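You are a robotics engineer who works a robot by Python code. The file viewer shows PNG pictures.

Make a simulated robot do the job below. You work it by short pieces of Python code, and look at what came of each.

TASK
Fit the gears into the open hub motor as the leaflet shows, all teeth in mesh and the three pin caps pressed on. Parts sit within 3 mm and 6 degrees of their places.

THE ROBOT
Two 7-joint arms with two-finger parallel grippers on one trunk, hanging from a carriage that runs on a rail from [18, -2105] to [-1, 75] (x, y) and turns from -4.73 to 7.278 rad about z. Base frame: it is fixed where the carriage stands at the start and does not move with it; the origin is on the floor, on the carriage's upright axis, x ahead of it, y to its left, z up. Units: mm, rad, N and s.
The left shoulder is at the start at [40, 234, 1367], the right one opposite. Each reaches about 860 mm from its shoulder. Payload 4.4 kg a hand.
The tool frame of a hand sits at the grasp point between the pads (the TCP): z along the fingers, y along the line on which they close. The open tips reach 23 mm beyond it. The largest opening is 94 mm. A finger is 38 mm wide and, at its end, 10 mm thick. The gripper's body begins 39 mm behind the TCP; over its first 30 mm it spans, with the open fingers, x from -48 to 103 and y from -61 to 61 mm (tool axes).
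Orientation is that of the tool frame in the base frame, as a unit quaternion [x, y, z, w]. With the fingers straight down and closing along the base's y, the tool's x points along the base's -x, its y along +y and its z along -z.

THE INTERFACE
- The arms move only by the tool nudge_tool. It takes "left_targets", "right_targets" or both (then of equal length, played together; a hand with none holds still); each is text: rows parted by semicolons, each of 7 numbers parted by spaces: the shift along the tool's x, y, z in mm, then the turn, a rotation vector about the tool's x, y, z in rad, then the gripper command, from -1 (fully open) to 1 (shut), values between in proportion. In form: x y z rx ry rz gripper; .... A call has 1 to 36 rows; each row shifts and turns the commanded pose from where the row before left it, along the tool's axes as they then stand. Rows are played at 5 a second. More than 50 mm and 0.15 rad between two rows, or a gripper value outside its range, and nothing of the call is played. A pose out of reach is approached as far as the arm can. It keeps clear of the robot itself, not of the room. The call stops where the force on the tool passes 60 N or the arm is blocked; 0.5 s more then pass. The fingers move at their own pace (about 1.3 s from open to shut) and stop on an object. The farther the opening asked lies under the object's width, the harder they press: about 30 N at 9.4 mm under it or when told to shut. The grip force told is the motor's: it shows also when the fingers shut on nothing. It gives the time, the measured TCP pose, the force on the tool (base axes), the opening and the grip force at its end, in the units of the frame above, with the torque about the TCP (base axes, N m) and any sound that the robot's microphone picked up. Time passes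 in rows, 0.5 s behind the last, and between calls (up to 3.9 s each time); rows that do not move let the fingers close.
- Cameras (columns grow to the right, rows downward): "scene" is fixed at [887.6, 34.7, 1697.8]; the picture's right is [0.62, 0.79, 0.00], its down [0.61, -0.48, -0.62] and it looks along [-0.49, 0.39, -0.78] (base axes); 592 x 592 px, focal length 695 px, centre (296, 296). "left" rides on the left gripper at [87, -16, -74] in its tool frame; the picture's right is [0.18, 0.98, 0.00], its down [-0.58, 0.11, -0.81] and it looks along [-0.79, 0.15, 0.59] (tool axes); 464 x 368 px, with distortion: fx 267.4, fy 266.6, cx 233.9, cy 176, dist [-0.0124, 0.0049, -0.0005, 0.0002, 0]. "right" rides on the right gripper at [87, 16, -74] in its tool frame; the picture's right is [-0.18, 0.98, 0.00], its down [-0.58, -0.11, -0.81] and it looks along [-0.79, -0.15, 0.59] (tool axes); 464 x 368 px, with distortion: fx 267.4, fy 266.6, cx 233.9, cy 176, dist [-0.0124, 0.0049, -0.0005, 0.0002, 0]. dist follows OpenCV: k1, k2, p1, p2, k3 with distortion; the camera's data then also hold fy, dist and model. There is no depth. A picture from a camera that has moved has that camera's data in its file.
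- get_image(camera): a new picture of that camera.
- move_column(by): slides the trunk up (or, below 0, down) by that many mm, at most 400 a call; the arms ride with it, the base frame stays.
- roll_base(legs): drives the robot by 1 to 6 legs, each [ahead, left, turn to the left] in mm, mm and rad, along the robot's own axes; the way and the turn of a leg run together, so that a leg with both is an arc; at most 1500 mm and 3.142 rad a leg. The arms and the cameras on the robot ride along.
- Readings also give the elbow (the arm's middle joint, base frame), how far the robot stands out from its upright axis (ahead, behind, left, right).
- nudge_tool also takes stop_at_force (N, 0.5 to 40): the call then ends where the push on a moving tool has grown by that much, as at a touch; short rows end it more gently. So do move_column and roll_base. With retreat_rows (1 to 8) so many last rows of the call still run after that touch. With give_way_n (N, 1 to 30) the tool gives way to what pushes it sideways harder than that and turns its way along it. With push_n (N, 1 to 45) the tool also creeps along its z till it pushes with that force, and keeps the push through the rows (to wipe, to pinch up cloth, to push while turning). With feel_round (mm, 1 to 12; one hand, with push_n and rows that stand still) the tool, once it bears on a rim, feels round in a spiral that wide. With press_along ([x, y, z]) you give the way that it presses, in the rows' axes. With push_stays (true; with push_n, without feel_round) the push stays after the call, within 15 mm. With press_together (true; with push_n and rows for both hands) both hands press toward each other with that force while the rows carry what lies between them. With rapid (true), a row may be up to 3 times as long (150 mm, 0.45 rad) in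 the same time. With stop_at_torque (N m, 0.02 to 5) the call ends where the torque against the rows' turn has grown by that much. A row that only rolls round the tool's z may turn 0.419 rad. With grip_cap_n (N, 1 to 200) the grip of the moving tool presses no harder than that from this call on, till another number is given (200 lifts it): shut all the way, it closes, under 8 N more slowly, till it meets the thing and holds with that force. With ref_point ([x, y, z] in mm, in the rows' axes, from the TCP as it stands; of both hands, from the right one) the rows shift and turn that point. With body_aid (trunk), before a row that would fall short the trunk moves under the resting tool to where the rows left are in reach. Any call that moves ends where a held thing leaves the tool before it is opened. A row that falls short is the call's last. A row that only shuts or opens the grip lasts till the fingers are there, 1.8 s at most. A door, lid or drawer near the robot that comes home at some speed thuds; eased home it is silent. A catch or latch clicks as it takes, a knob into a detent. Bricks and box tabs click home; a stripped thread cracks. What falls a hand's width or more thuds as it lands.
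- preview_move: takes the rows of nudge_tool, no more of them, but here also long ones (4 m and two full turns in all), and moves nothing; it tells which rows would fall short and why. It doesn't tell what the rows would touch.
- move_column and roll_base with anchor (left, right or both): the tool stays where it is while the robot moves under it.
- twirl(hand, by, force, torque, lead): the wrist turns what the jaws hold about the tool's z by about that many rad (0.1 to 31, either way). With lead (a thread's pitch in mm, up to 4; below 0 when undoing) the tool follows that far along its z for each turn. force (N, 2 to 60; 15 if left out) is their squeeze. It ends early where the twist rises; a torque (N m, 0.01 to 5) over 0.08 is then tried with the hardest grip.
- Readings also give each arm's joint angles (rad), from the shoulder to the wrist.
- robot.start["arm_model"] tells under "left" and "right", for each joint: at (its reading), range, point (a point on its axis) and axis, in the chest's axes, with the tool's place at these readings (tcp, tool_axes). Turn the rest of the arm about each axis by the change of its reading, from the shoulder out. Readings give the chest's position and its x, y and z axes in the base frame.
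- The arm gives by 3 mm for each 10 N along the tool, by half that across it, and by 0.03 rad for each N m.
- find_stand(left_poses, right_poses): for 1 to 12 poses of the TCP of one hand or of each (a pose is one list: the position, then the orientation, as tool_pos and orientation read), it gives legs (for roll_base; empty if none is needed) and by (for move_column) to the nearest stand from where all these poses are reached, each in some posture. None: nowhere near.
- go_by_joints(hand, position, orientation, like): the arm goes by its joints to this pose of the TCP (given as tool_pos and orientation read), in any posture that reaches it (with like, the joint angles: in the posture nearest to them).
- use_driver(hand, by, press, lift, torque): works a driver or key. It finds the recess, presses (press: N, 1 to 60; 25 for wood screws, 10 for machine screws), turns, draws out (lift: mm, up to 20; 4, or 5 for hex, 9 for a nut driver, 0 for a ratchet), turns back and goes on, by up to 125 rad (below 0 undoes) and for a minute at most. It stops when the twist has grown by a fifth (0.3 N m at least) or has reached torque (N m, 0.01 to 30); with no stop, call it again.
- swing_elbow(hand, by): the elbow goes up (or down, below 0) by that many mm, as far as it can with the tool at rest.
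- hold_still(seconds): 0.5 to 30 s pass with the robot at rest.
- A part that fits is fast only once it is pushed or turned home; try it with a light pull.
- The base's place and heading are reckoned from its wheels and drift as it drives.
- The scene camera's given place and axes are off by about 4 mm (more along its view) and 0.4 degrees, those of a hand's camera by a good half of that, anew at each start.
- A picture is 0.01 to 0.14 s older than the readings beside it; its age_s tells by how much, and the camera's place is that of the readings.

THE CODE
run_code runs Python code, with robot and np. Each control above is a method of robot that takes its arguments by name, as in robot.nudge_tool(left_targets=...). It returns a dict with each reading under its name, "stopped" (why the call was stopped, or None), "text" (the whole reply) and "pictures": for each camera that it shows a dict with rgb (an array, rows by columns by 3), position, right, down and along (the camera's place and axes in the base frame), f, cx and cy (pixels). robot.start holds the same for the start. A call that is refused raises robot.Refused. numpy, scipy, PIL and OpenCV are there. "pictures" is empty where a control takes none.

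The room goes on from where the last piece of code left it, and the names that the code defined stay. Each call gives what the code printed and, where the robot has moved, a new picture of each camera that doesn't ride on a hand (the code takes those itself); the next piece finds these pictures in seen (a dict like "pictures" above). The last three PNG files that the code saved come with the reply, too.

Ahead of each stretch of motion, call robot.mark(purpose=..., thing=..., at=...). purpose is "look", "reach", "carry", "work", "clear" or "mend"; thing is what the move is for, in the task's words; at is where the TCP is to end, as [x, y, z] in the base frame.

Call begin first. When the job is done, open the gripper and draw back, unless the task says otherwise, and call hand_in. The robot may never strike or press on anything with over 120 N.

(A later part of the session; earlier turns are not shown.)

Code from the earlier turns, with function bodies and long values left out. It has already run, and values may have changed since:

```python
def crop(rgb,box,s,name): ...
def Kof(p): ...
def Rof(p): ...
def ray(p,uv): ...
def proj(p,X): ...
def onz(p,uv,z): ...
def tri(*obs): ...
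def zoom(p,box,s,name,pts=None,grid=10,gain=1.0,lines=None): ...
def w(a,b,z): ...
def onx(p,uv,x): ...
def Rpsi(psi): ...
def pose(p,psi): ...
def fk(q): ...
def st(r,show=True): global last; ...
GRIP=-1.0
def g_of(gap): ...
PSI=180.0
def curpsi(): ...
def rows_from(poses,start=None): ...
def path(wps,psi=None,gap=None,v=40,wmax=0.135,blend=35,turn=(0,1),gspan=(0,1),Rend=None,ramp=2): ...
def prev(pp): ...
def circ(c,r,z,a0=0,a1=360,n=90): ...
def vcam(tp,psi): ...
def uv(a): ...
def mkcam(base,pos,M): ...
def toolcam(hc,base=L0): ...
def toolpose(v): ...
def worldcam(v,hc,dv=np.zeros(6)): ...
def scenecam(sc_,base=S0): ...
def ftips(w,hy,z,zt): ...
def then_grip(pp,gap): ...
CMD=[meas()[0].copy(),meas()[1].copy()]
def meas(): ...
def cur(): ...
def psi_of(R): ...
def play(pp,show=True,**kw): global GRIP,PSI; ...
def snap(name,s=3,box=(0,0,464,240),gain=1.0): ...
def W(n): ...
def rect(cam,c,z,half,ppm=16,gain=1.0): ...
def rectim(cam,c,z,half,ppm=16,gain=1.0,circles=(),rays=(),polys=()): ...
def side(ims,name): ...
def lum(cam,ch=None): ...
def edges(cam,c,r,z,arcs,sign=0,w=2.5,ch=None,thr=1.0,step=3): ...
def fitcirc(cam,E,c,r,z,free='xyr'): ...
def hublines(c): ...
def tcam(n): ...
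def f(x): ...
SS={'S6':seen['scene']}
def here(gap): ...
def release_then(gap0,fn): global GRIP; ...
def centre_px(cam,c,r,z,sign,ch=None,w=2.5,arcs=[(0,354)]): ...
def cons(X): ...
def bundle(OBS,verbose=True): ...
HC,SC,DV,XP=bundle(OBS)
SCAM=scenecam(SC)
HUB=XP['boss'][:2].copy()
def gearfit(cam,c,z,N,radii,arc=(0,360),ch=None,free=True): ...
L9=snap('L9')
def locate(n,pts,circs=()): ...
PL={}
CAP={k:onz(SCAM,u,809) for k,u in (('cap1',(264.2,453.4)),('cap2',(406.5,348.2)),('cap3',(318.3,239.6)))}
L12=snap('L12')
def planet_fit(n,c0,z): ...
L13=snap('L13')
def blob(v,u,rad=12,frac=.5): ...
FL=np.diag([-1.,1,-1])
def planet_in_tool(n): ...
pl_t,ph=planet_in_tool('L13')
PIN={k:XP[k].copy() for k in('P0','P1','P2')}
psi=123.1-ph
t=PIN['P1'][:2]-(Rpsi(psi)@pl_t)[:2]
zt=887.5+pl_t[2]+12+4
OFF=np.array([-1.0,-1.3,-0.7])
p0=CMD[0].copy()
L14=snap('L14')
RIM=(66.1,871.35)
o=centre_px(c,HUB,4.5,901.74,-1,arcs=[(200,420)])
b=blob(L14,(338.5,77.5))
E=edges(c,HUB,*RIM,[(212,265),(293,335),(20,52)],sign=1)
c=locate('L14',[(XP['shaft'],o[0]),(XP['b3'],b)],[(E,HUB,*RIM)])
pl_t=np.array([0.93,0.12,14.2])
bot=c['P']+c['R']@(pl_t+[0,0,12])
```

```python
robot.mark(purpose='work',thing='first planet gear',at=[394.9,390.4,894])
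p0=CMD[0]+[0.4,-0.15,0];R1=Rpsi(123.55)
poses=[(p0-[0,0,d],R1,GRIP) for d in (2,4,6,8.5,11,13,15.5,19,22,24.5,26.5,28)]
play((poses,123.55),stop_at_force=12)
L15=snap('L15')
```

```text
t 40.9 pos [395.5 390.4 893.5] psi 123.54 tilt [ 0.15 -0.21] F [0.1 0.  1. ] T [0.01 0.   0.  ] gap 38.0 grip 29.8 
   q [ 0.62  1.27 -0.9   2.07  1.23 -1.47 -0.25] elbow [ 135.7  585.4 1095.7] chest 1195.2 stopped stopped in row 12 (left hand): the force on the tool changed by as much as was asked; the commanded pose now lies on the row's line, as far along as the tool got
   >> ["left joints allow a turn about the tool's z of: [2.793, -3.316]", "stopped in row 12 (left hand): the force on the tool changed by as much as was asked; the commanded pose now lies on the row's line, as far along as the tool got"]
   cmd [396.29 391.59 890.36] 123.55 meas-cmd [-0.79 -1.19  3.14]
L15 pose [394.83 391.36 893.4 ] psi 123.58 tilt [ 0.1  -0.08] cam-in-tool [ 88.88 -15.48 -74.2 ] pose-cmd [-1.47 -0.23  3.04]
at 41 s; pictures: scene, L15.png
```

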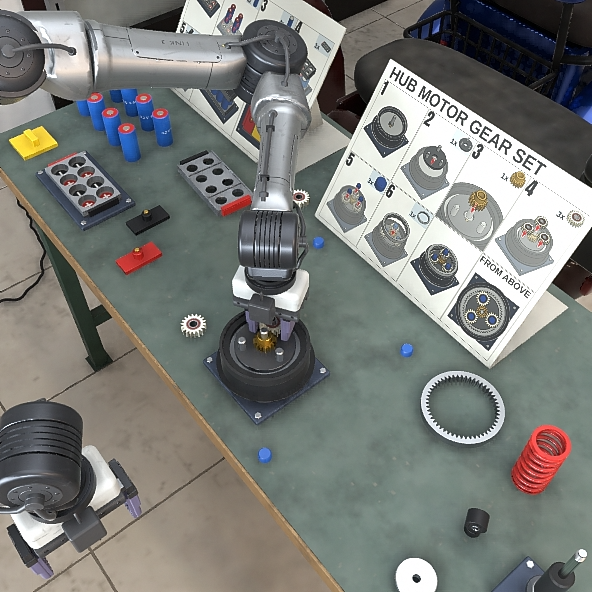

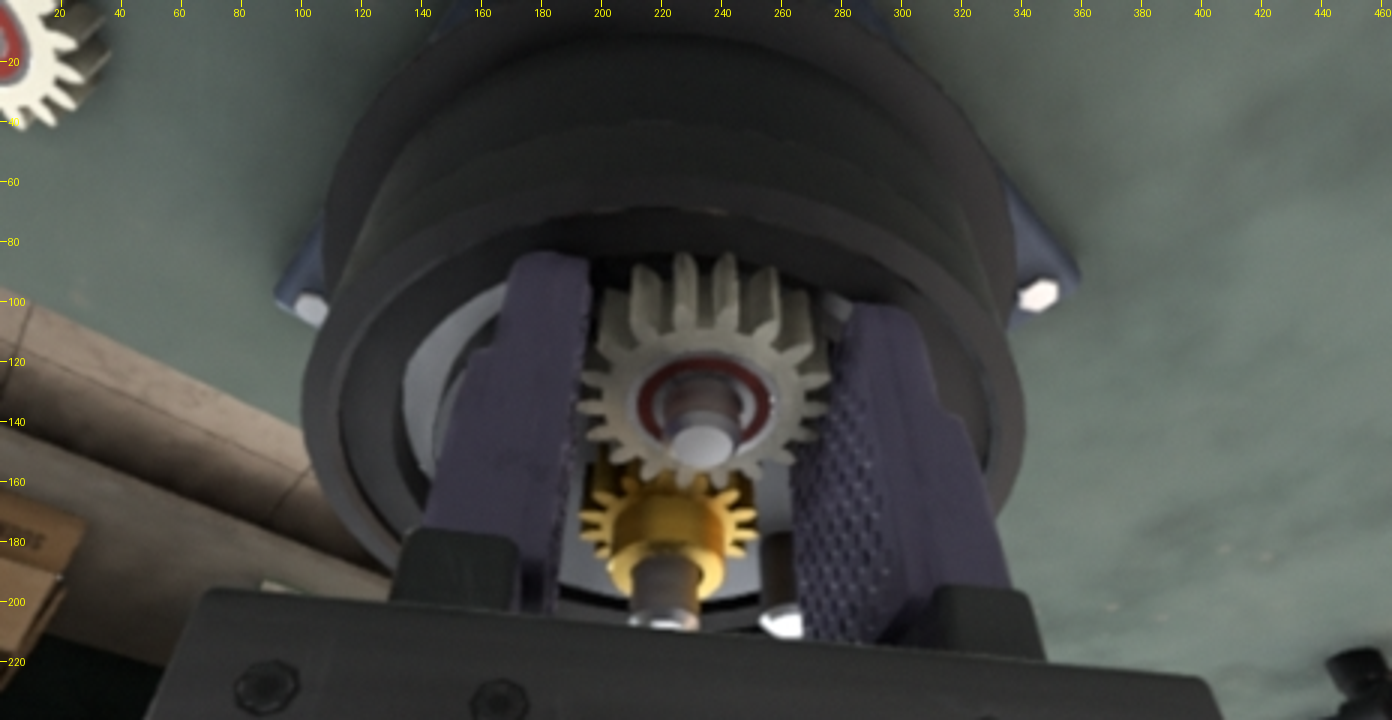

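```python
CMD[0]=np.array([396.29,391.59,893.5]);OFF=np.array([-1.1,-0.8,-0.2])
robot.mark(purpose='clear',thing='first planet gear',at=[395,391,935])
play(here(44),show=False)
p0=CMD[0].copy();t=PL['planet1'][0]
robot.mark(purpose='reach',thing='second planet gear',at=[t[0],t[1],827])
pp=path([p0+[0,0,45],np.r_[t+[12,8],932]-OFF,np.r_[t,862]-OFF],psi=171.8,gap=56,turn=(0.17,1),gspan=(0.15,.9),v=35,blend=25)
prev(pp);play(pp)
L16=snap('L16')
def planet_world(n,c0):
    c=W(n);z=812.;x=c0
    for it in range(3):
        o=centre_px(c,x,10.4,z,1,ch=(0,.5,.5),w=4 if it==0 else 2);o2=centre_px(c,o[1],8.1,z,-1,ch=(0,.5,.5),w=1.5)
        m=(o[1]+o2[1])/2;X=c['position']+(np.array([m[0],m[1],z])-c['position'])*9.25/m[2];x,z=X[:2],X[2]
    ps=psi_of(c['R']);ph=[gearfit(c,x,z,18,[17.5,18,18.5,19],(ps+a,ps+b),free=False)[1] for a,b in((-50,70),(130,250))]
    print(n,'planet',X,'phase',ph,o[2],o2[2]);return X,ph
X,ph=planet_world('L16',t)
```

```text
10 rows; every row is in reach
t 44.0 pos [280.3 320.1 863. ] psi 171.98 tilt [ 0.11 -0.12] F [ 0.1  0.7 -0.4] T [-0.01 -0.01 -0.01] gap 56.0 grip 0.0 
   q [ 0.4   1.3  -0.95  2.43  0.99 -1.43  0.93] elbow [ 104.1  589.3 1090.4] chest 1195.3 stopped None
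   >> ["left joints allow a turn about the tool's z of: [4.014, -2.094]"]
   cmd [281.54 320.1  862.2 ] 171.80 meas-cmd [-1.24  0.    0.8 ]
L16 pose [280.23 319.92 863.52] psi 171.93 tilt [ 0.2  -0.11] cam-in-tool [ 87.25 -15.49 -74.76] pose-cmd [-1.31 -0.18  1.32]
L16 planet [279.43 320.36 810.99] phase [np.float64(11.3), np.float64(11.39)] 0.057 0.051
at 44 s; pictures: scene, L16.png
```

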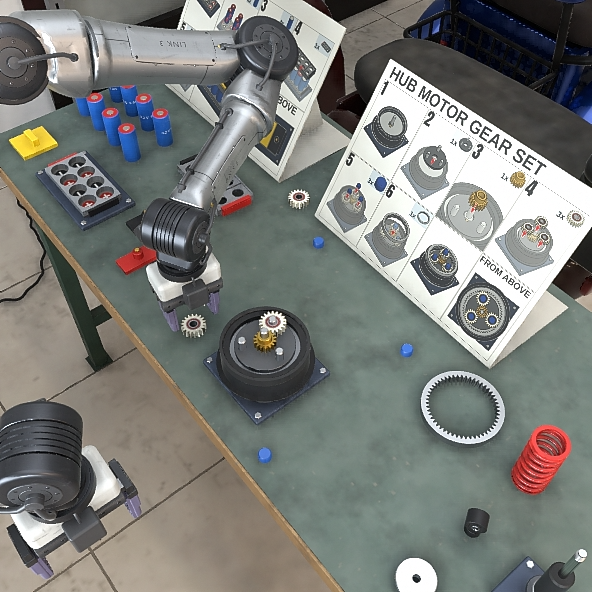

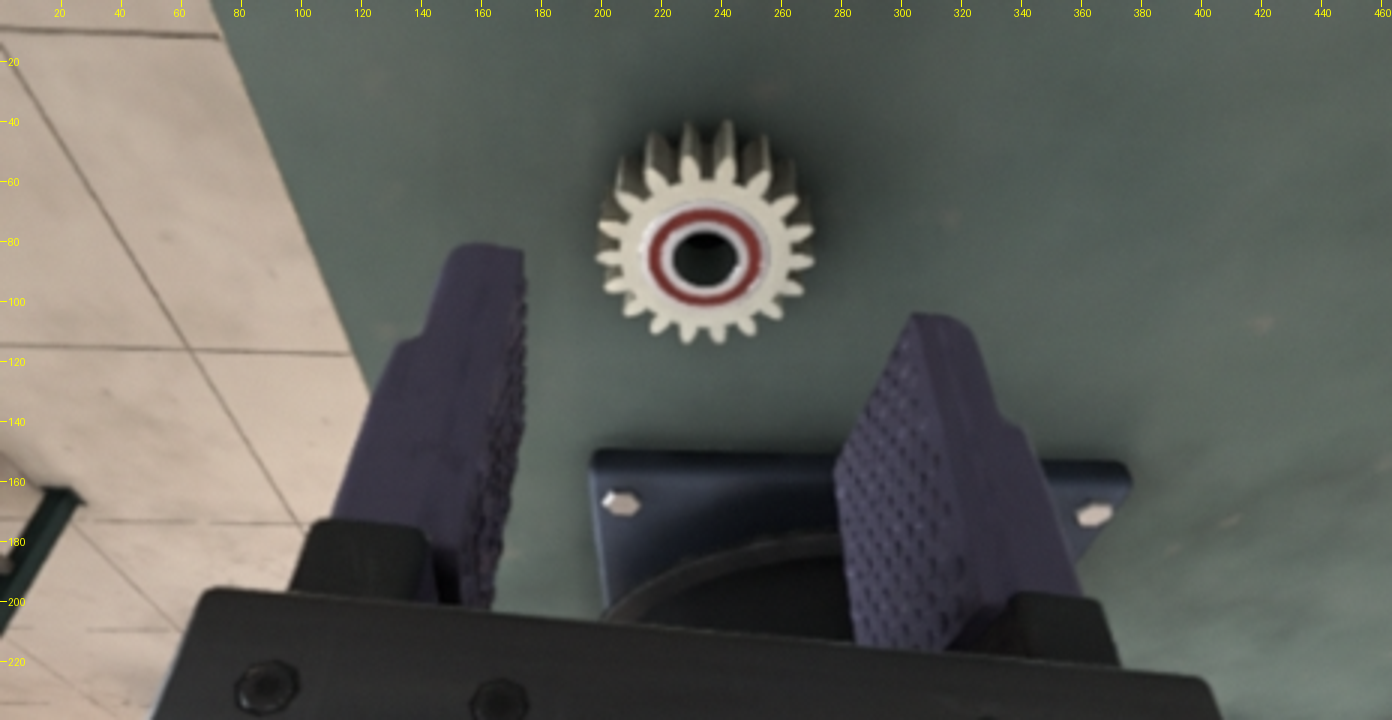

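```python
OFF=np.array([-1.3,-0.3,0.2])
robot.mark(purpose='reach',thing='second planet gear',at=[279.4,320.4,827])
play(then_grip(path([np.r_[X[:2],845]-OFF,np.r_[X[:2],827.5]-OFF],psi=171.3,gap=50,v=16),0))
L17=snap('L17')
pl_t,ph=planet_in_tool('L17')
SS['S17']=robot.get_image(camera='scene')['pictures']['scene'];S17=scenecam(SC,SS['S17'])
print('sun',gearfit(S17,HUB,879.5,15,[14.5,15,15.5,16],(-150,66),(1,1,0),free=False),'P1',gearfit(S17,PIN['P1'],879.5,18,[17.5,18,18.5,19],(50,230),free=False))
psi=183.1-ph;t=PIN['P0'][:2]-(Rpsi(psi)@pl_t)[:2];zt=887.5+pl_t[2]+12+4
OFF=np.array([-1.0,-1.0,-0.2]);p0=CMD[0].copy()
pp=path([[p0[0],p0[1],865],[325,335,938],np.r_[t+[-8,-3],950]-OFF,np.r_[t,930]-OFF,np.r_[t,zt]-OFF],psi=psi,v=35,blend=25);prev(pp);print(np.array([p[0] for p in pp[0]]))
```

```text
t 46.6 pos [278.6 319.3 826.6] psi 171.28 tilt [ 0.22 -0.13] F [-0.4  0.1  0.7] T [0.02 0.04 0.05] gap 38.1 grip 30.1 
   q [ 0.34  1.26 -0.99  2.36  0.91 -1.37  0.91] elbow [ 103.1  582.9 1069.4] chest 1195.3 stopped None
   >> ["left joints allow a turn about the tool's z of: [4.014, -2.618]"]
   cmd [280.73 320.66 827.3 ] 171.30 meas-cmd [-2.13 -1.36 -0.7 ]
L17 pose [278.88 319.28 827.16] psi 171.35 tilt [ 0.25 -0.11] cam-in-tool [ 86.37 -15.44 -75.03] pose-cmd [-1.85 -1.38 -0.14]
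L17 planet in tool [-0.29  0.12 16.12] phase [np.float64(-0.010000000000001563), np.float64(-0.1700000000000017)] 0.007 0.006
sun (array([412.31, 363.91]), np.float64(15.66), np.float64(49.6)) P1 (array([394.44, 391.33]), np.float64(2.14), np.float64(40.5))
10 rows; every row is in reach
[[280.73 320.66 838.34]
 [282.45 321.22 860.27]
 [295.91 325.58 890.04]
 [312.89 331.07 917.95]
 [337.47 338.05 938.02]
 [369.19 346.05 942.77]
 [401.15 354.03 946.21]
 [433.08 362.14 947.01]
 [445.28 365.96 930.77]
 [446.12 366.28 919.82]]
at 47 s; pictures: scene, L17.png
```

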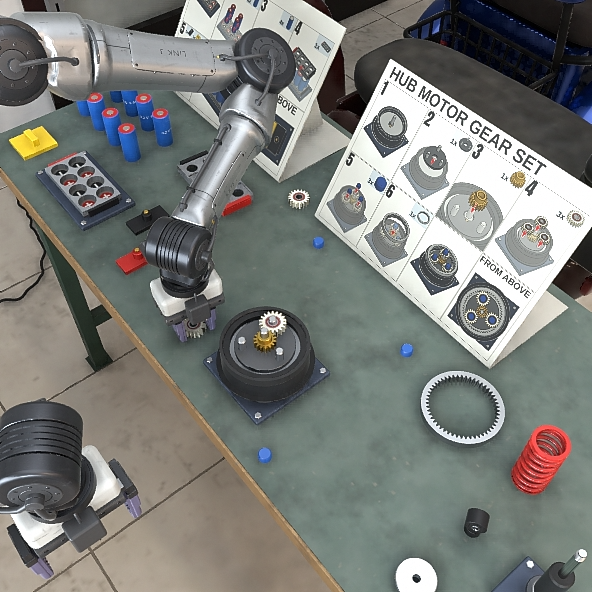

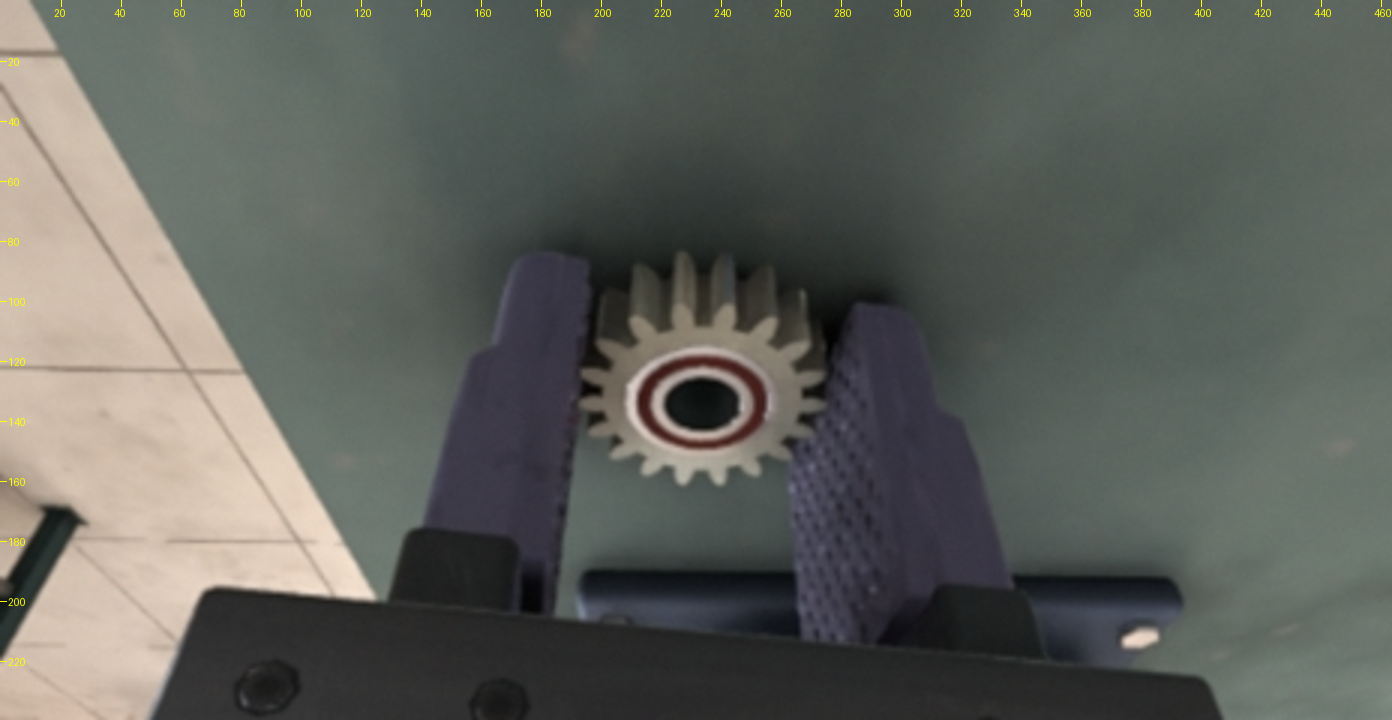

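```python
robot.mark(purpose='carry',thing='second planet gear',at=[t[0],t[1],895])
play(pp)
L18=snap('L18')
pl2,ph=planet_in_tool('L18')
SS['S18']=robot.get_image(camera='scene')['pictures']['scene']
```

```text
t 49.1 pos [447.2 366.3 919.3] psi 183.32 tilt [0.23 0.12] F [0.3 0.  0.1] T [-0.01  0.    0.01] gap 38.1 grip 30.5 
   q [ 0.72  1.1  -0.84  1.97  1.23 -1.65  0.78] elbow [ 181.9  556.3 1064.5] chest 1193.6 stopped None
   >> ["left joints allow a turn about the tool's z of: [3.84, -2.443]"]
   cmd [446.12 366.28 919.82] 183.19 meas-cmd [ 1.08  0.02 -0.52]
L18 pose [446.94 365.81 919.5 ] psi 183.32 tilt [0.16 0.15] cam-in-tool [ 87.29 -16.21 -74.59] pose-cmd [ 0.83 -0.46 -0.32]
L18 planet in tool [-0.39  0.12 16.22] phase [np.float64(0.2400000000000002), np.float64(-0.19000000000000128)] 0.044 0.027
at 49 s; pictures: scene, L18.png
```

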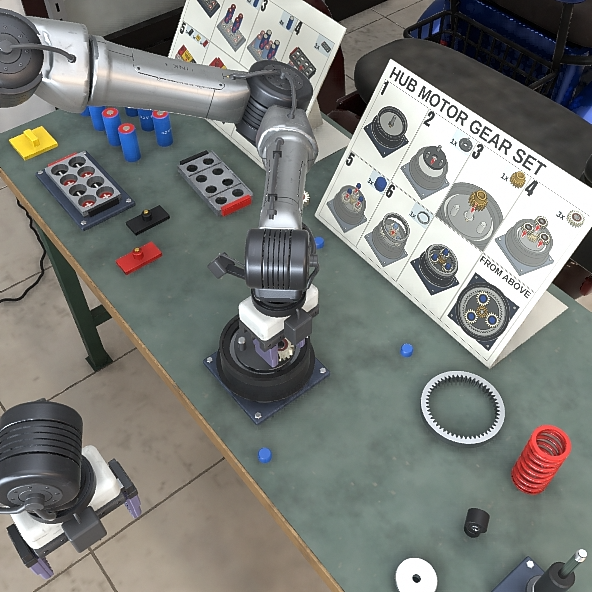

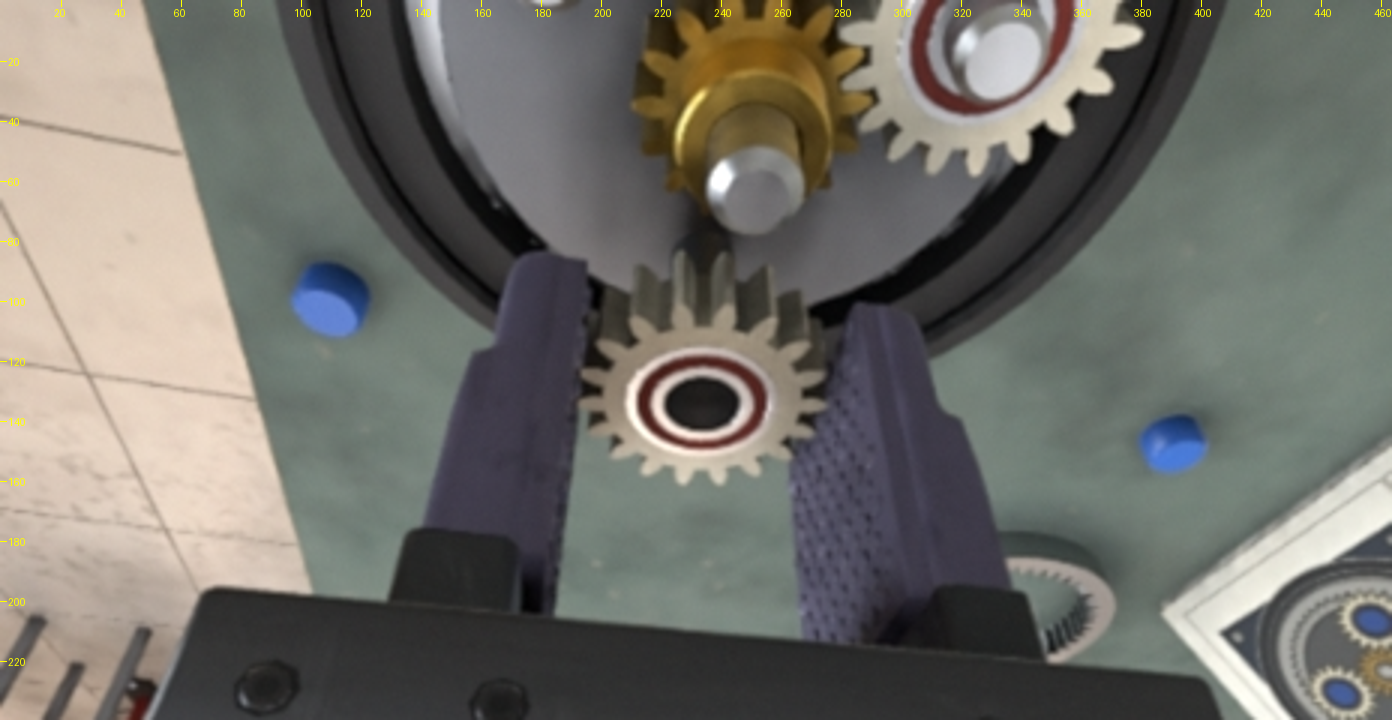

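```python
RIM=(66.15,871.6)
c=W('L18')
o=centre_px(c,HUB,4.5,901.74,0,w=2.5);print(o)
o1=centre_px(c,PIN['P1'],4.6,887.45,-1);print(o1)
E=edges(c,HUB,*RIM,[(30,100),(265,335)],sign=1,w=3.5);print('rim',fitcirc(c,E,HUB,*RIM))
c=locate('L18',[(XP['shaft'],o[0]),(PIN['P1'],o1[0])],[(E,HUB,*RIM)])
pl_t=(pl_t+pl2)/2
bot=c['P']+c['R']@(pl_t+[0,0,12]);print('planet bottom',bot,'pin',PIN['P0'],PIN['P0']-bot)
print('sun',gearfit(c,HUB,879.5,15,[14.5,15,15.5,16],(200,296),(1,0,-1),free=False),'P1',gearfit(c,PIN['P1'],879.5,18,[17.5,18,18.5,19],(-20,100),free=False))
zoom(c,(190,0,390,110),7,'a.png',gain=1.3,pts=[o[0],o1[0]],lines=[proj(c,circ(PIN['P0'],6,867.5)),proj(c,circ(PIN['P1'],4.6,887.45)),proj(c,circ(HUB,4.5,901.74))])
side([rectim(c,(HUB+PIN['P1'][:2])/2,879.5,36,12,polys=[circ(HUB,17,0),circ(PIN['P1'],20,0)])],'b.png')
```

```text
(array([250.98,  67.46]), array([412.68, 364.11,   4.42, 901.74]), 0.183, 53)
(array([334.03,  20.44]), array([394.71, 392.07,   4.58, 887.45]), 0.051, 57)
rim (array([412.62, 364.36,  66.11, 871.6 ]), 0.052, 38)
 res [[0.65, -0.01], [-0.79, -0.06]]
 circ 66.15 38 -0.04 0.06
L18 dv [-0.31 -0.42  0.02] [-0.02 -0.01  0.01] true [446.63 365.39 919.52] true-cmd [ 0.51 -0.88 -0.3 ]
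planet bottom [447.04 365.6  891.35] pin [445.4  365.41 887.44] [-1.64 -0.19 -3.91]
sun (array([412.31, 363.91]), np.float64(14.39), np.float64(10.5)) P1 (array([394.44, 391.33]), np.float64(4.53), np.float64(36.2))
at 49 s; pictures: a.png, b.png
```

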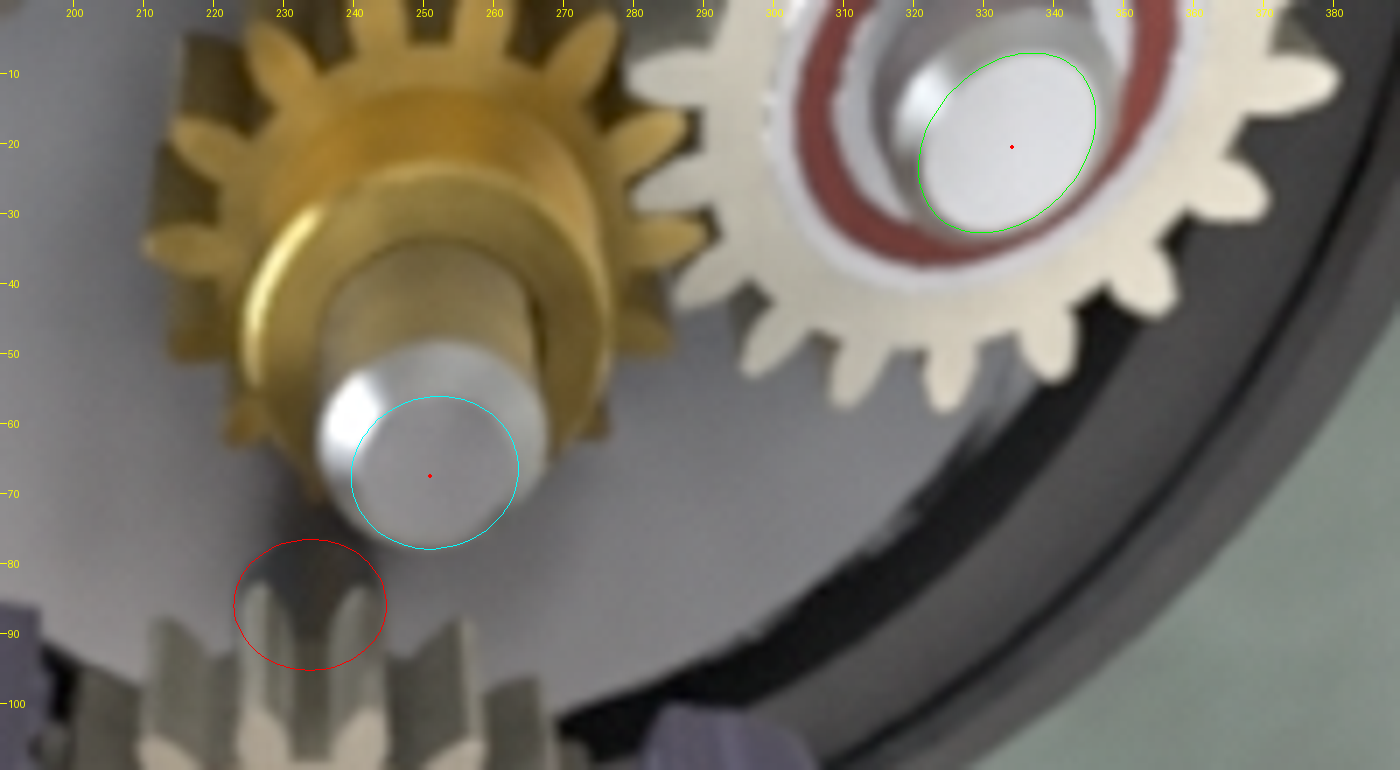

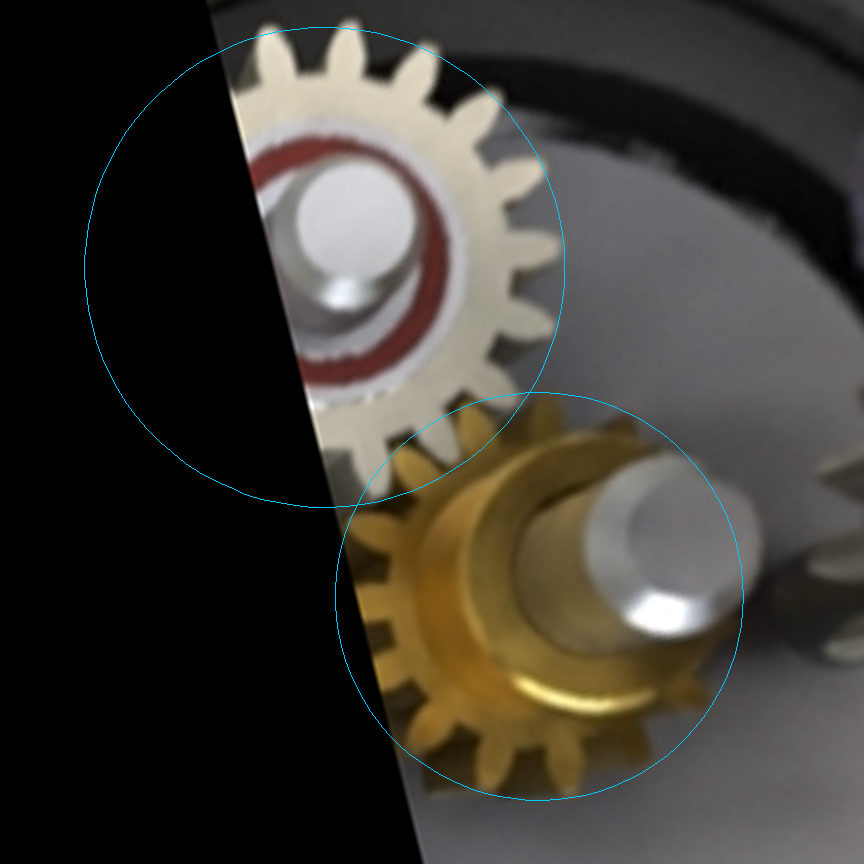

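```python
robot.mark(purpose='work',thing='second planet gear',at=[445.1,365.4,895.5])
p0=CMD[0]+[-1.4,0.25,0];R1=Rpsi(183.0)
poses=[(p0-[0,0,d],R1,GRIP) for d in (1.2,2.8,5,7.5,10,12.5,15,18.5,21.5,24,26,27.5)]
play((poses,183.0),stop_at_force=12)
L19=snap('L19')
```

```text
t 51.7 pos [445.5 367.1 894.9] psi 183.32 tilt [0.34 0.01] F [ 0.7 -1.   7.2] T [-0.05  0.07  0.  ] gap 38.1 grip 29.9 
   q [ 0.68  1.09 -0.85  1.95  1.19 -1.6   0.77] elbow [ 179.   556.2 1055.4] chest 1194.9 stopped None
   >> ["left joints allow a turn about the tool's z of: [3.84, -2.443]"]
   cmd [444.72 366.53 892.32] 183.00 meas-cmd [0.78 0.57 2.58]
L19 pose [445.41 366.61 895.43] psi 183.35 tilt [0.31 0.06] cam-in-tool [ 87.05 -16.37 -75.12] pose-cmd [0.69 0.08 3.12]
at 52 s; pictures: scene, L19.png
```

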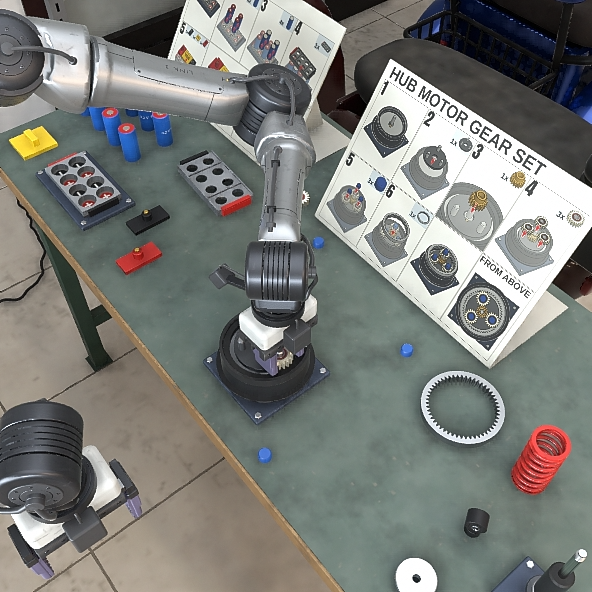

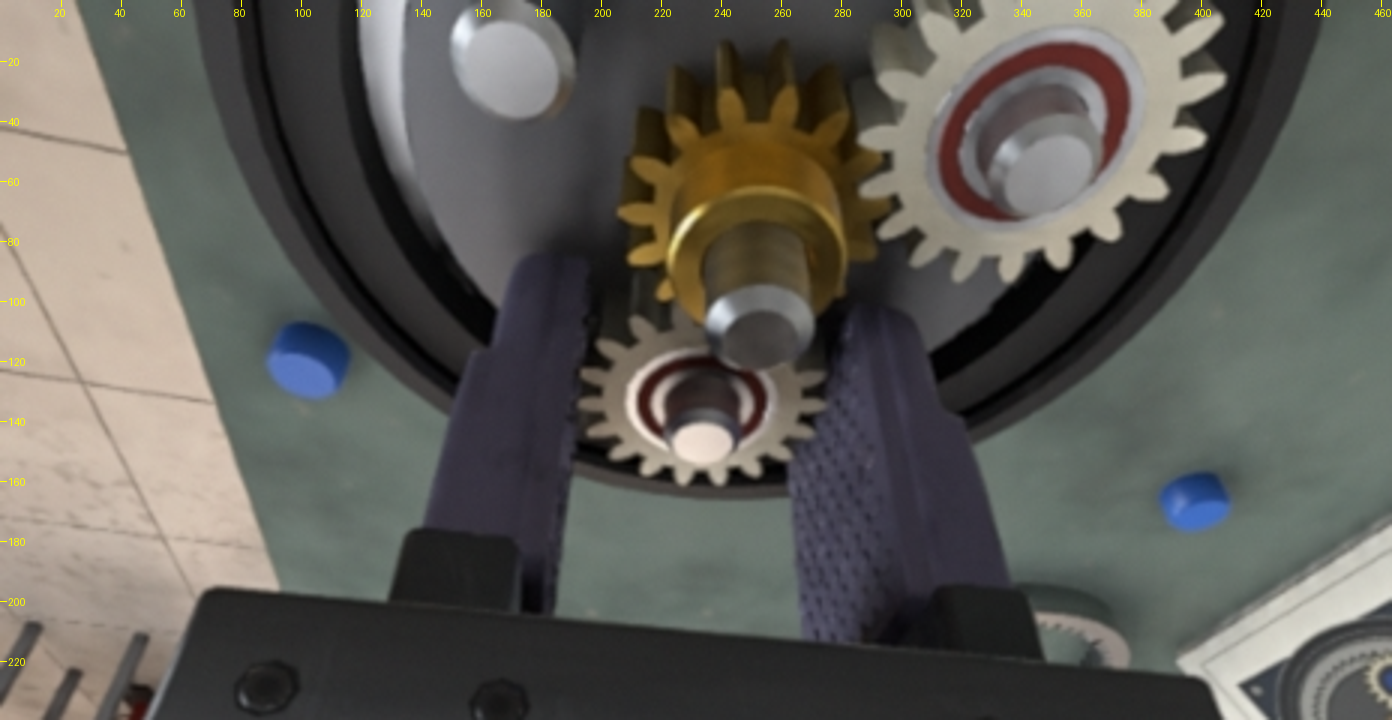

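```python
print('leaf top',onx(SCAM,(390.3,58.5),203),'other top',onx(SCAM,(345.5,28),93))
c=W('L19')
o1=centre_px(c,PIN['P1'],4.6,887.45,-1);o2=centre_px(c,PIN['P2'],4.6,887.45,-1);o0=centre_px(c,PIN['P0'],4.6,887.45,-1);print(o0,o1,o2,sep='\n')
E=edges(c,HUB,*RIM,[(35,100),(255,325)],sign=1,w=3.5);print('rim',fitcirc(c,E,HUB,*RIM))
c=locate('L19',[],[(E,HUB,*RIM)])
for o in(o0,o1,o2): x=onz(c,o[0],887.45);print(x,np.degrees(np.arctan2(*(x[:2]-HUB)[::-1])),np.linalg.norm(x[:2]-HUB))
print('sun',gearfit(c,HUB,879.5,15,[14.5,15,15.5,16],(170,314),(1,0,-1),free=False))
def boxlines(cam,P,R,x0,x1,y0,y1,z): return proj(cam,[P+R@np.array([x,y,z]) for x,y in((x0,y0),(x1,y0),(x1,y1),(x0,y1),(x0,y0))])
c=W('L18');S18=scenecam(SC,SS['S18'])
zoom(S18,(195,225,335,385),7,'a.png',lines=[boxlines(S18,c['P'],c['R'],-30,30,-45,45,-39),boxlines(S18,c['P'],c['R'],-48,103,-61,61,-39)])
```

```text
leaf top [ 203.    778.29 1065.24] other top [  93.    777.74 1067.47]
(array([233.67, 147.45]), array([445.81, 366.8 ,   4.57, 887.45]), 0.049, 60)
(array([344.22,  57.14]), array([394.43, 391.17,   5.05, 887.45]), 0.337, 35)
(array([168.17,  22.8 ]), array([397.54, 334.81,   4.9 , 887.45]), 0.174, 53)
rim (array([413.12, 365.15,  66.29, 871.6 ]), 0.047, 36)
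 circ 66.15 36 -0.01 0.04
L19 dv [-0.67 -1.18 -0.23] [-0.01  0.01  0.  ] true [444.74 365.42 895.21] true-cmd [ 0.02 -1.1   2.89]
[444.9  365.55 887.45] 2.8847248824031855 32.625149468743125
[393.66 389.86 887.45] 125.71809991278218 31.956345569926572
[396.77 333.65 887.45] -117.1933936128396 34.02316097440949
sun (array([412.31, 363.91]), np.float64(13.48), np.float64(15.9))
at 52 s; pictures: a.png
```

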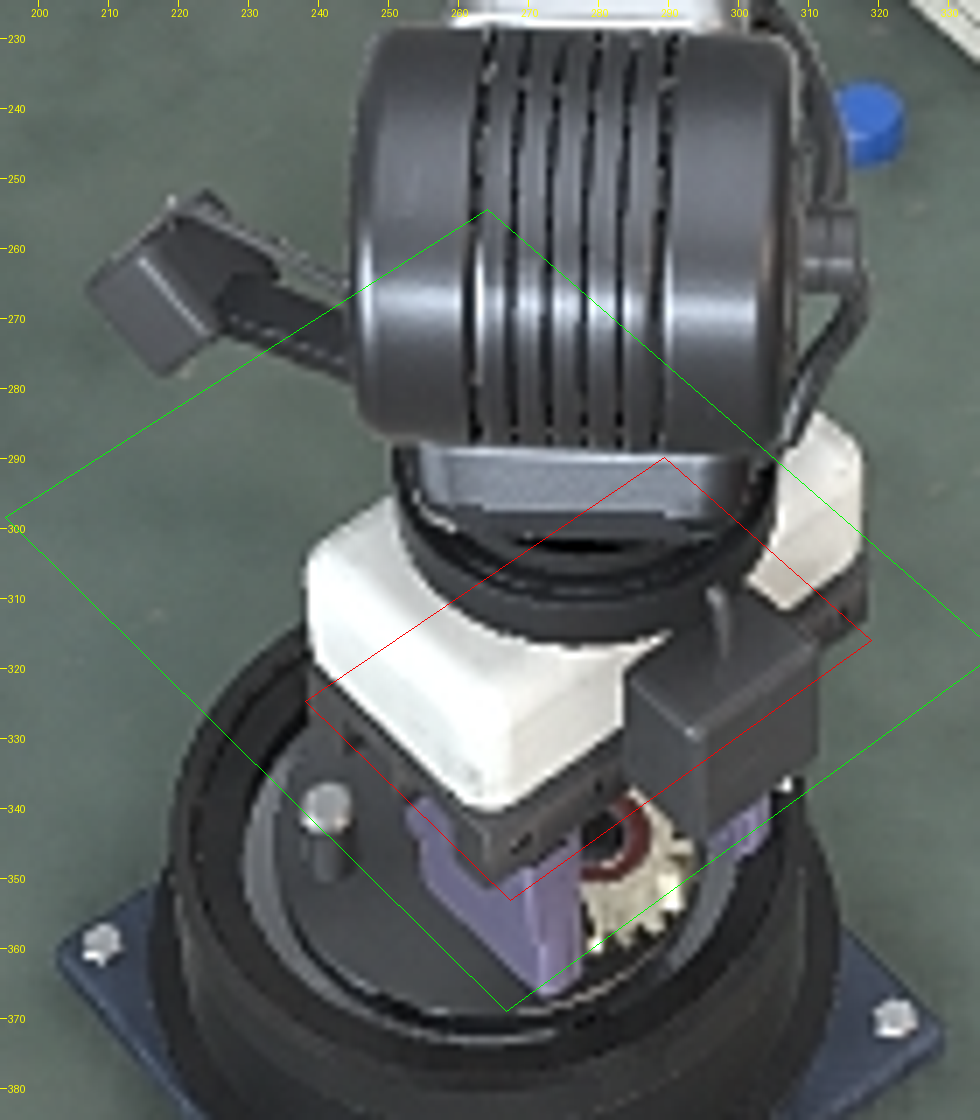

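```python
robot.mark(purpose='clear',thing='second planet gear',at=[445,365.5,940])
play(([(CMD[0]+[0,0,2.7],CMD[1],g_of(44))],PSI),show=False)
p0=CMD[0].copy();t=PL['planet3'][0];OFF=np.array([-1.1,-0.4,0.3])
robot.mark(purpose='reach',thing='third planet gear',at=[t[0],t[1],827])
pp=path([p0+[0,0,50],np.r_[t+[12,-18],935]-OFF,np.r_[t,866]-OFF],psi=247.4,gap=56,turn=(0.08,.9),gspan=(0.08,.9),v=42,blend=28)
prev(pp);play(pp)
L20=snap('L20')
X,ph=planet_world('L20',t)
SS['S20']=robot.get_image(camera='scene')['pictures']['scene'];S20=scenecam(SC,SS['S20'])
print('sun',gearfit(S20,HUB,879.5,15,[14.5,15,15.5,16],(-150,-30),(1,1,0),free=False),'P1',gearfit(S20,PIN['P1'],879.5,18,[17.5,18,18.5,19],(50,230),free=False),'P0',gearfit(S20,PIN['P0'],879.5,18,[17.5,18,18.5,19],(-120,120),free=False))
side([rectim(S20,HUB,879.5,60,8,rays=[3.06,123.06,243.06])],'a.png')
```

```text
14 rows; every row is in reach
t 56.0 pos [155.3 631.3 865.8] psi 247.25 tilt [ 0.32 -0.06] F [-1.  -0.3 -0.5] T [ 0.   -0.01  0.01] gap 57.2 grip 0.1 
   q [ 0.45  1.98 -1.48  1.95  1.67 -0.53  1.11] elbow [  -8.2  588.8 1309.1] chest 1197.0 stopped None
   >> ["left joints allow a turn about the tool's z of: [4.014, -1.92]"]
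   cmd [155.6 632.3 865.7] 247.40 meas-cmd [-0.3 -1.   0.1]
L20 pose [155.46 632.06 865.97] psi 247.29 tilt [ 0.3  -0.11] cam-in-tool [ 85.2  -15.03 -74.51] pose-cmd [-0.14 -0.23  0.27]
L20 planet [151.54 628.55 820.87] phase [np.float64(7.83), np.float64(6.94)] 0.037 0.062
sun (array([412.31, 363.91]), np.float64(14.27), np.float64(47.9)) P1 (array([394.44, 391.33]), np.float64(3.41), np.float64(41.3)) P0 (array([445.4 , 365.41]), np.float64(3.38), np.float64(29.0))
at 56 s; pictures: scene, L20.png, a.png
```

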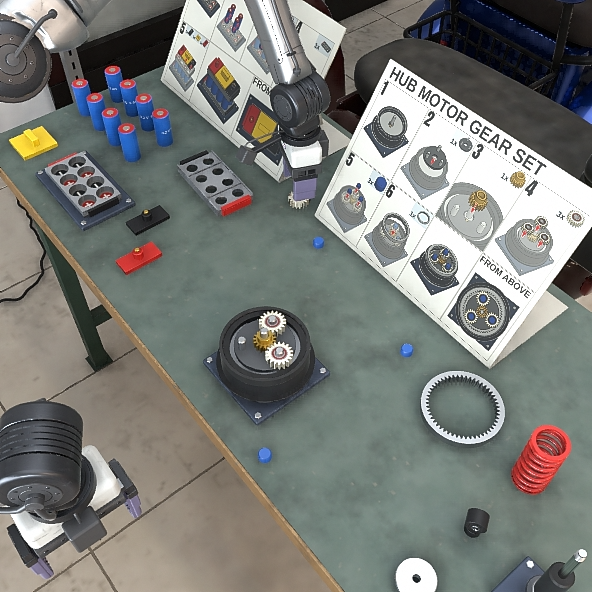

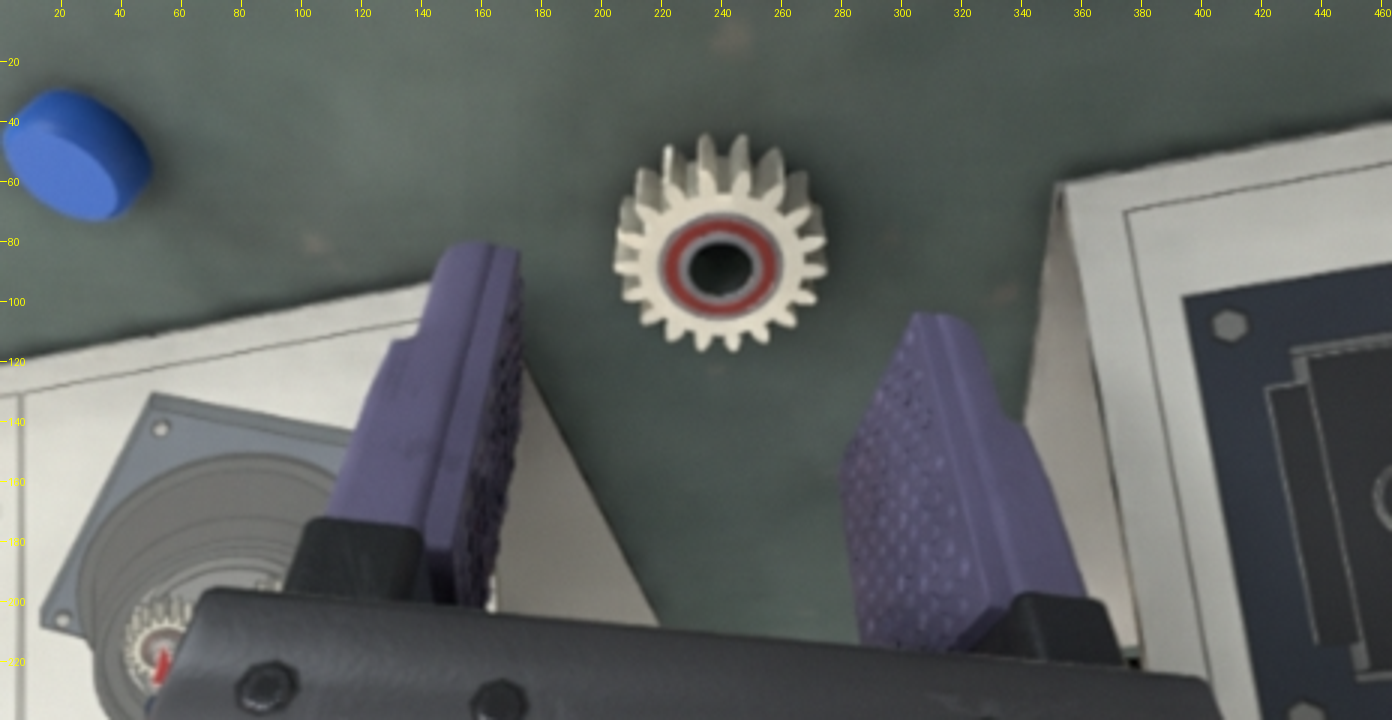

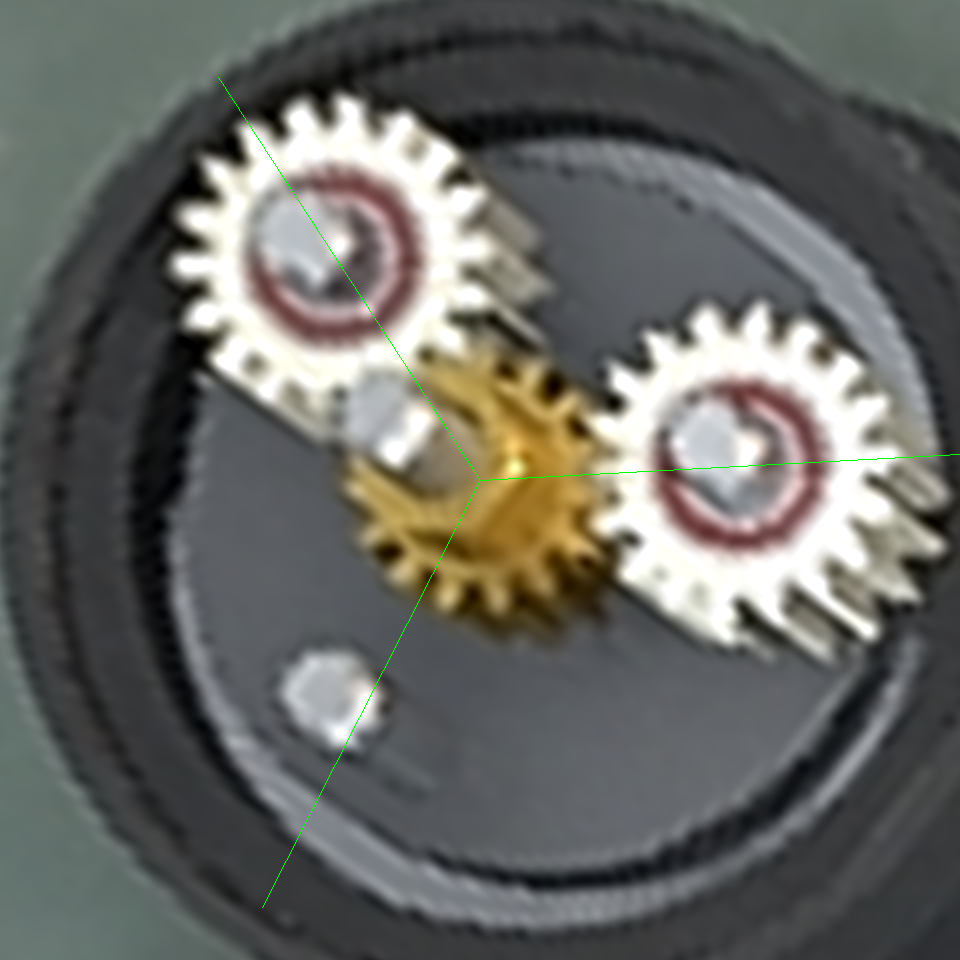

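```python
RED=(1,-.6,-.4)
def ringfit(c,x,z,rm=9.25):
    for it in range(3):
        o=centre_px(c,x,10.4,z,-1,ch=RED,w=5 if it==0 else 2);o2=centre_px(c,o[1],8.1,z,1,ch=RED,w=2)
        m=(o[1]+o2[1])/2;X=c['position']+(np.array([m[0],m[1],z])-c['position'])*rm/m[2];x,z=X[:2],X[2]
    return X
for n,x in(('L12',(334,508)),('L16',(279.4,320.4)),('L20',(152,634))): print(n,ringfit(W(n),x,812))
for n in('L13','L14','L17','L18'): print(n,FL@ringfit(tcam(n),(0,0),-15))
c=W('L20');X=ringfit(c,(152,634),812);X3=onz(c,proj(c,X)[0],811.5);print(X3,[gearfit(c,X3,811.5,18,[17.5,18,18.5,19],a,free=False)[1] for a in((197,317),(17,137))])
print('other leaflet corner',onz(c,(351.5,60.5),801))
o=centre_px(c,CAP['cap3'],9,809,-1,ch=(-.3,-.3,1),w=6);print(o)
side([rectim(c,X3,811.5,26,14,circles=[8,10.5,20]),rectim(c,CAP['cap3'],809,26,14,circles=[9])],'a.png')
```

```text
L12 [334.2  507.94 811.57]
L16 [279.76 320.41 810.48]
L20 [152.83 635.55 810.93]
L13 [ 0.56  0.22 14.66]
L14 [ 0.58  0.19 14.6 ]
L17 [-0.67  0.17 16.57]
L18 [-0.49  0.09 16.36]
[152.76 635.14 811.5 ] [np.float64(7.4), np.float64(7.0)]
other leaflet corner [ 89.47 636.58 801.  ]
(array([20.79, 58.69]), array([262.14, 594.48,   8.27, 809.  ]), 0.056, 51)
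at 56 s; pictures: a.png
```

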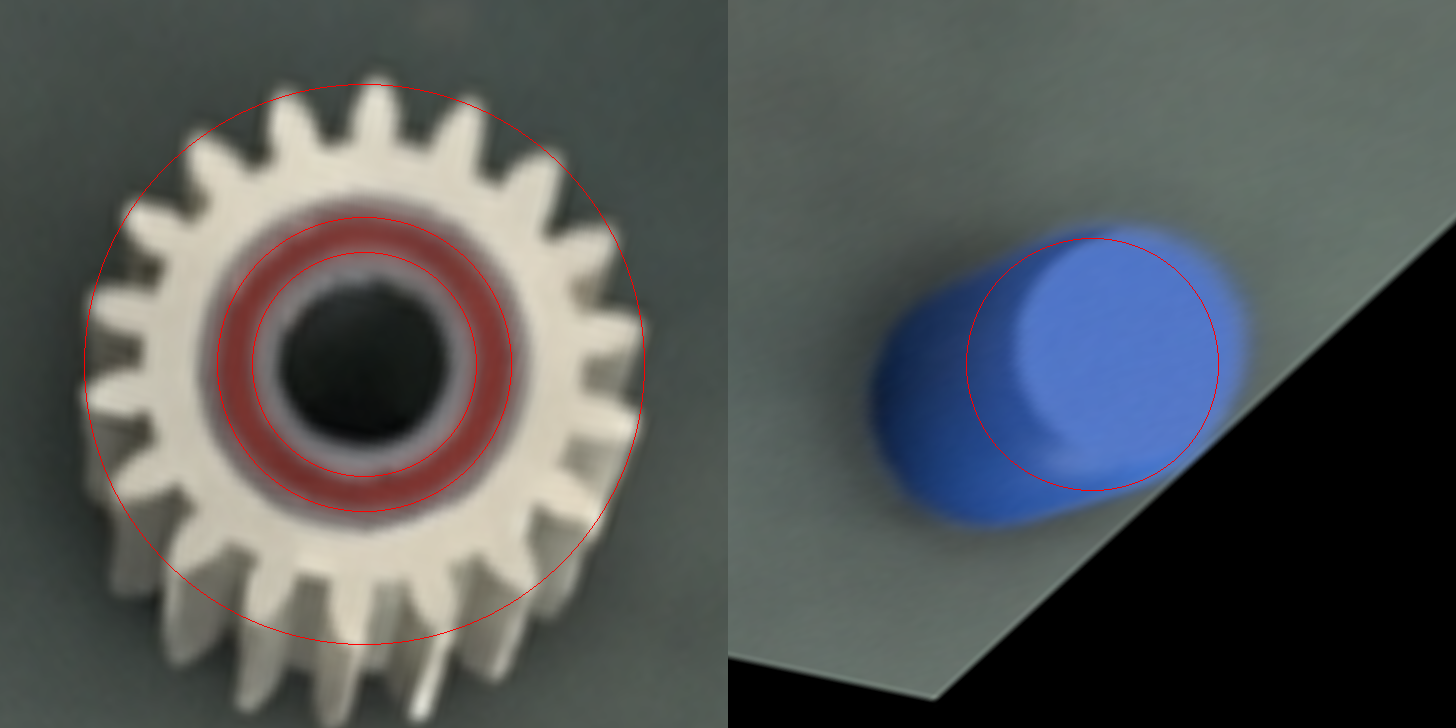

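```python
def planet_in_tool(n):
    c=tcam(n);X=ringfit(c,(0,0),-15,9.22)
    ph=[(gearfit(c,X,X[2],18,[17.5,18,18.5,19],a,free=False)[1]+10)%20-10 for a in((-50,50),(130,250))]
    print(n,'planet in tool',FL@X,'phase',ph);return FL@X,float(np.mean(ph))
OFF=np.array([-0.3,-0.6,-0.2])
robot.mark(purpose='reach',thing='third planet gear',at=[152.8,635.2,827])
play(then_grip(path([np.r_[X3[:2],848]-OFF,np.r_[X3[:2],827.5]-OFF],psi=247.3,gap=50,v=16),0),stop_at_force=15)
L21=snap('L21')
pl_t,ph=planet_in_tool('L21')
```

```text
t 59.0 pos [152.8 635.2 827. ] psi 247.25 tilt [ 0.29 -0.22] F [0.  0.2 0.2] T [-0.03  0.01 -0.01] gap 38.0 grip 29.2 
   q [ 0.42  1.89 -1.52  1.88  1.62 -0.47  1.13] elbow [   3.7  597.  1279.1] chest 1197.0 stopped None
   >> ["left joints allow a turn about the tool's z of: [4.014, -1.745]"]
   cmd [153.06 635.74 827.7 ] 247.30 meas-cmd [-0.26 -0.54 -0.7 ]
L21 pose [152.93 635.74 827.15] psi 247.27 tilt [ 0.23 -0.17] cam-in-tool [ 85.87 -15.26 -74.17] pose-cmd [-0.13 -0.   -0.55]
L21 planet in tool [ 1.    0.03 14.67] phase [np.float64(-0.25), np.float64(0.28999999999999915)]
at 59 s; pictures: scene, L21.png
```

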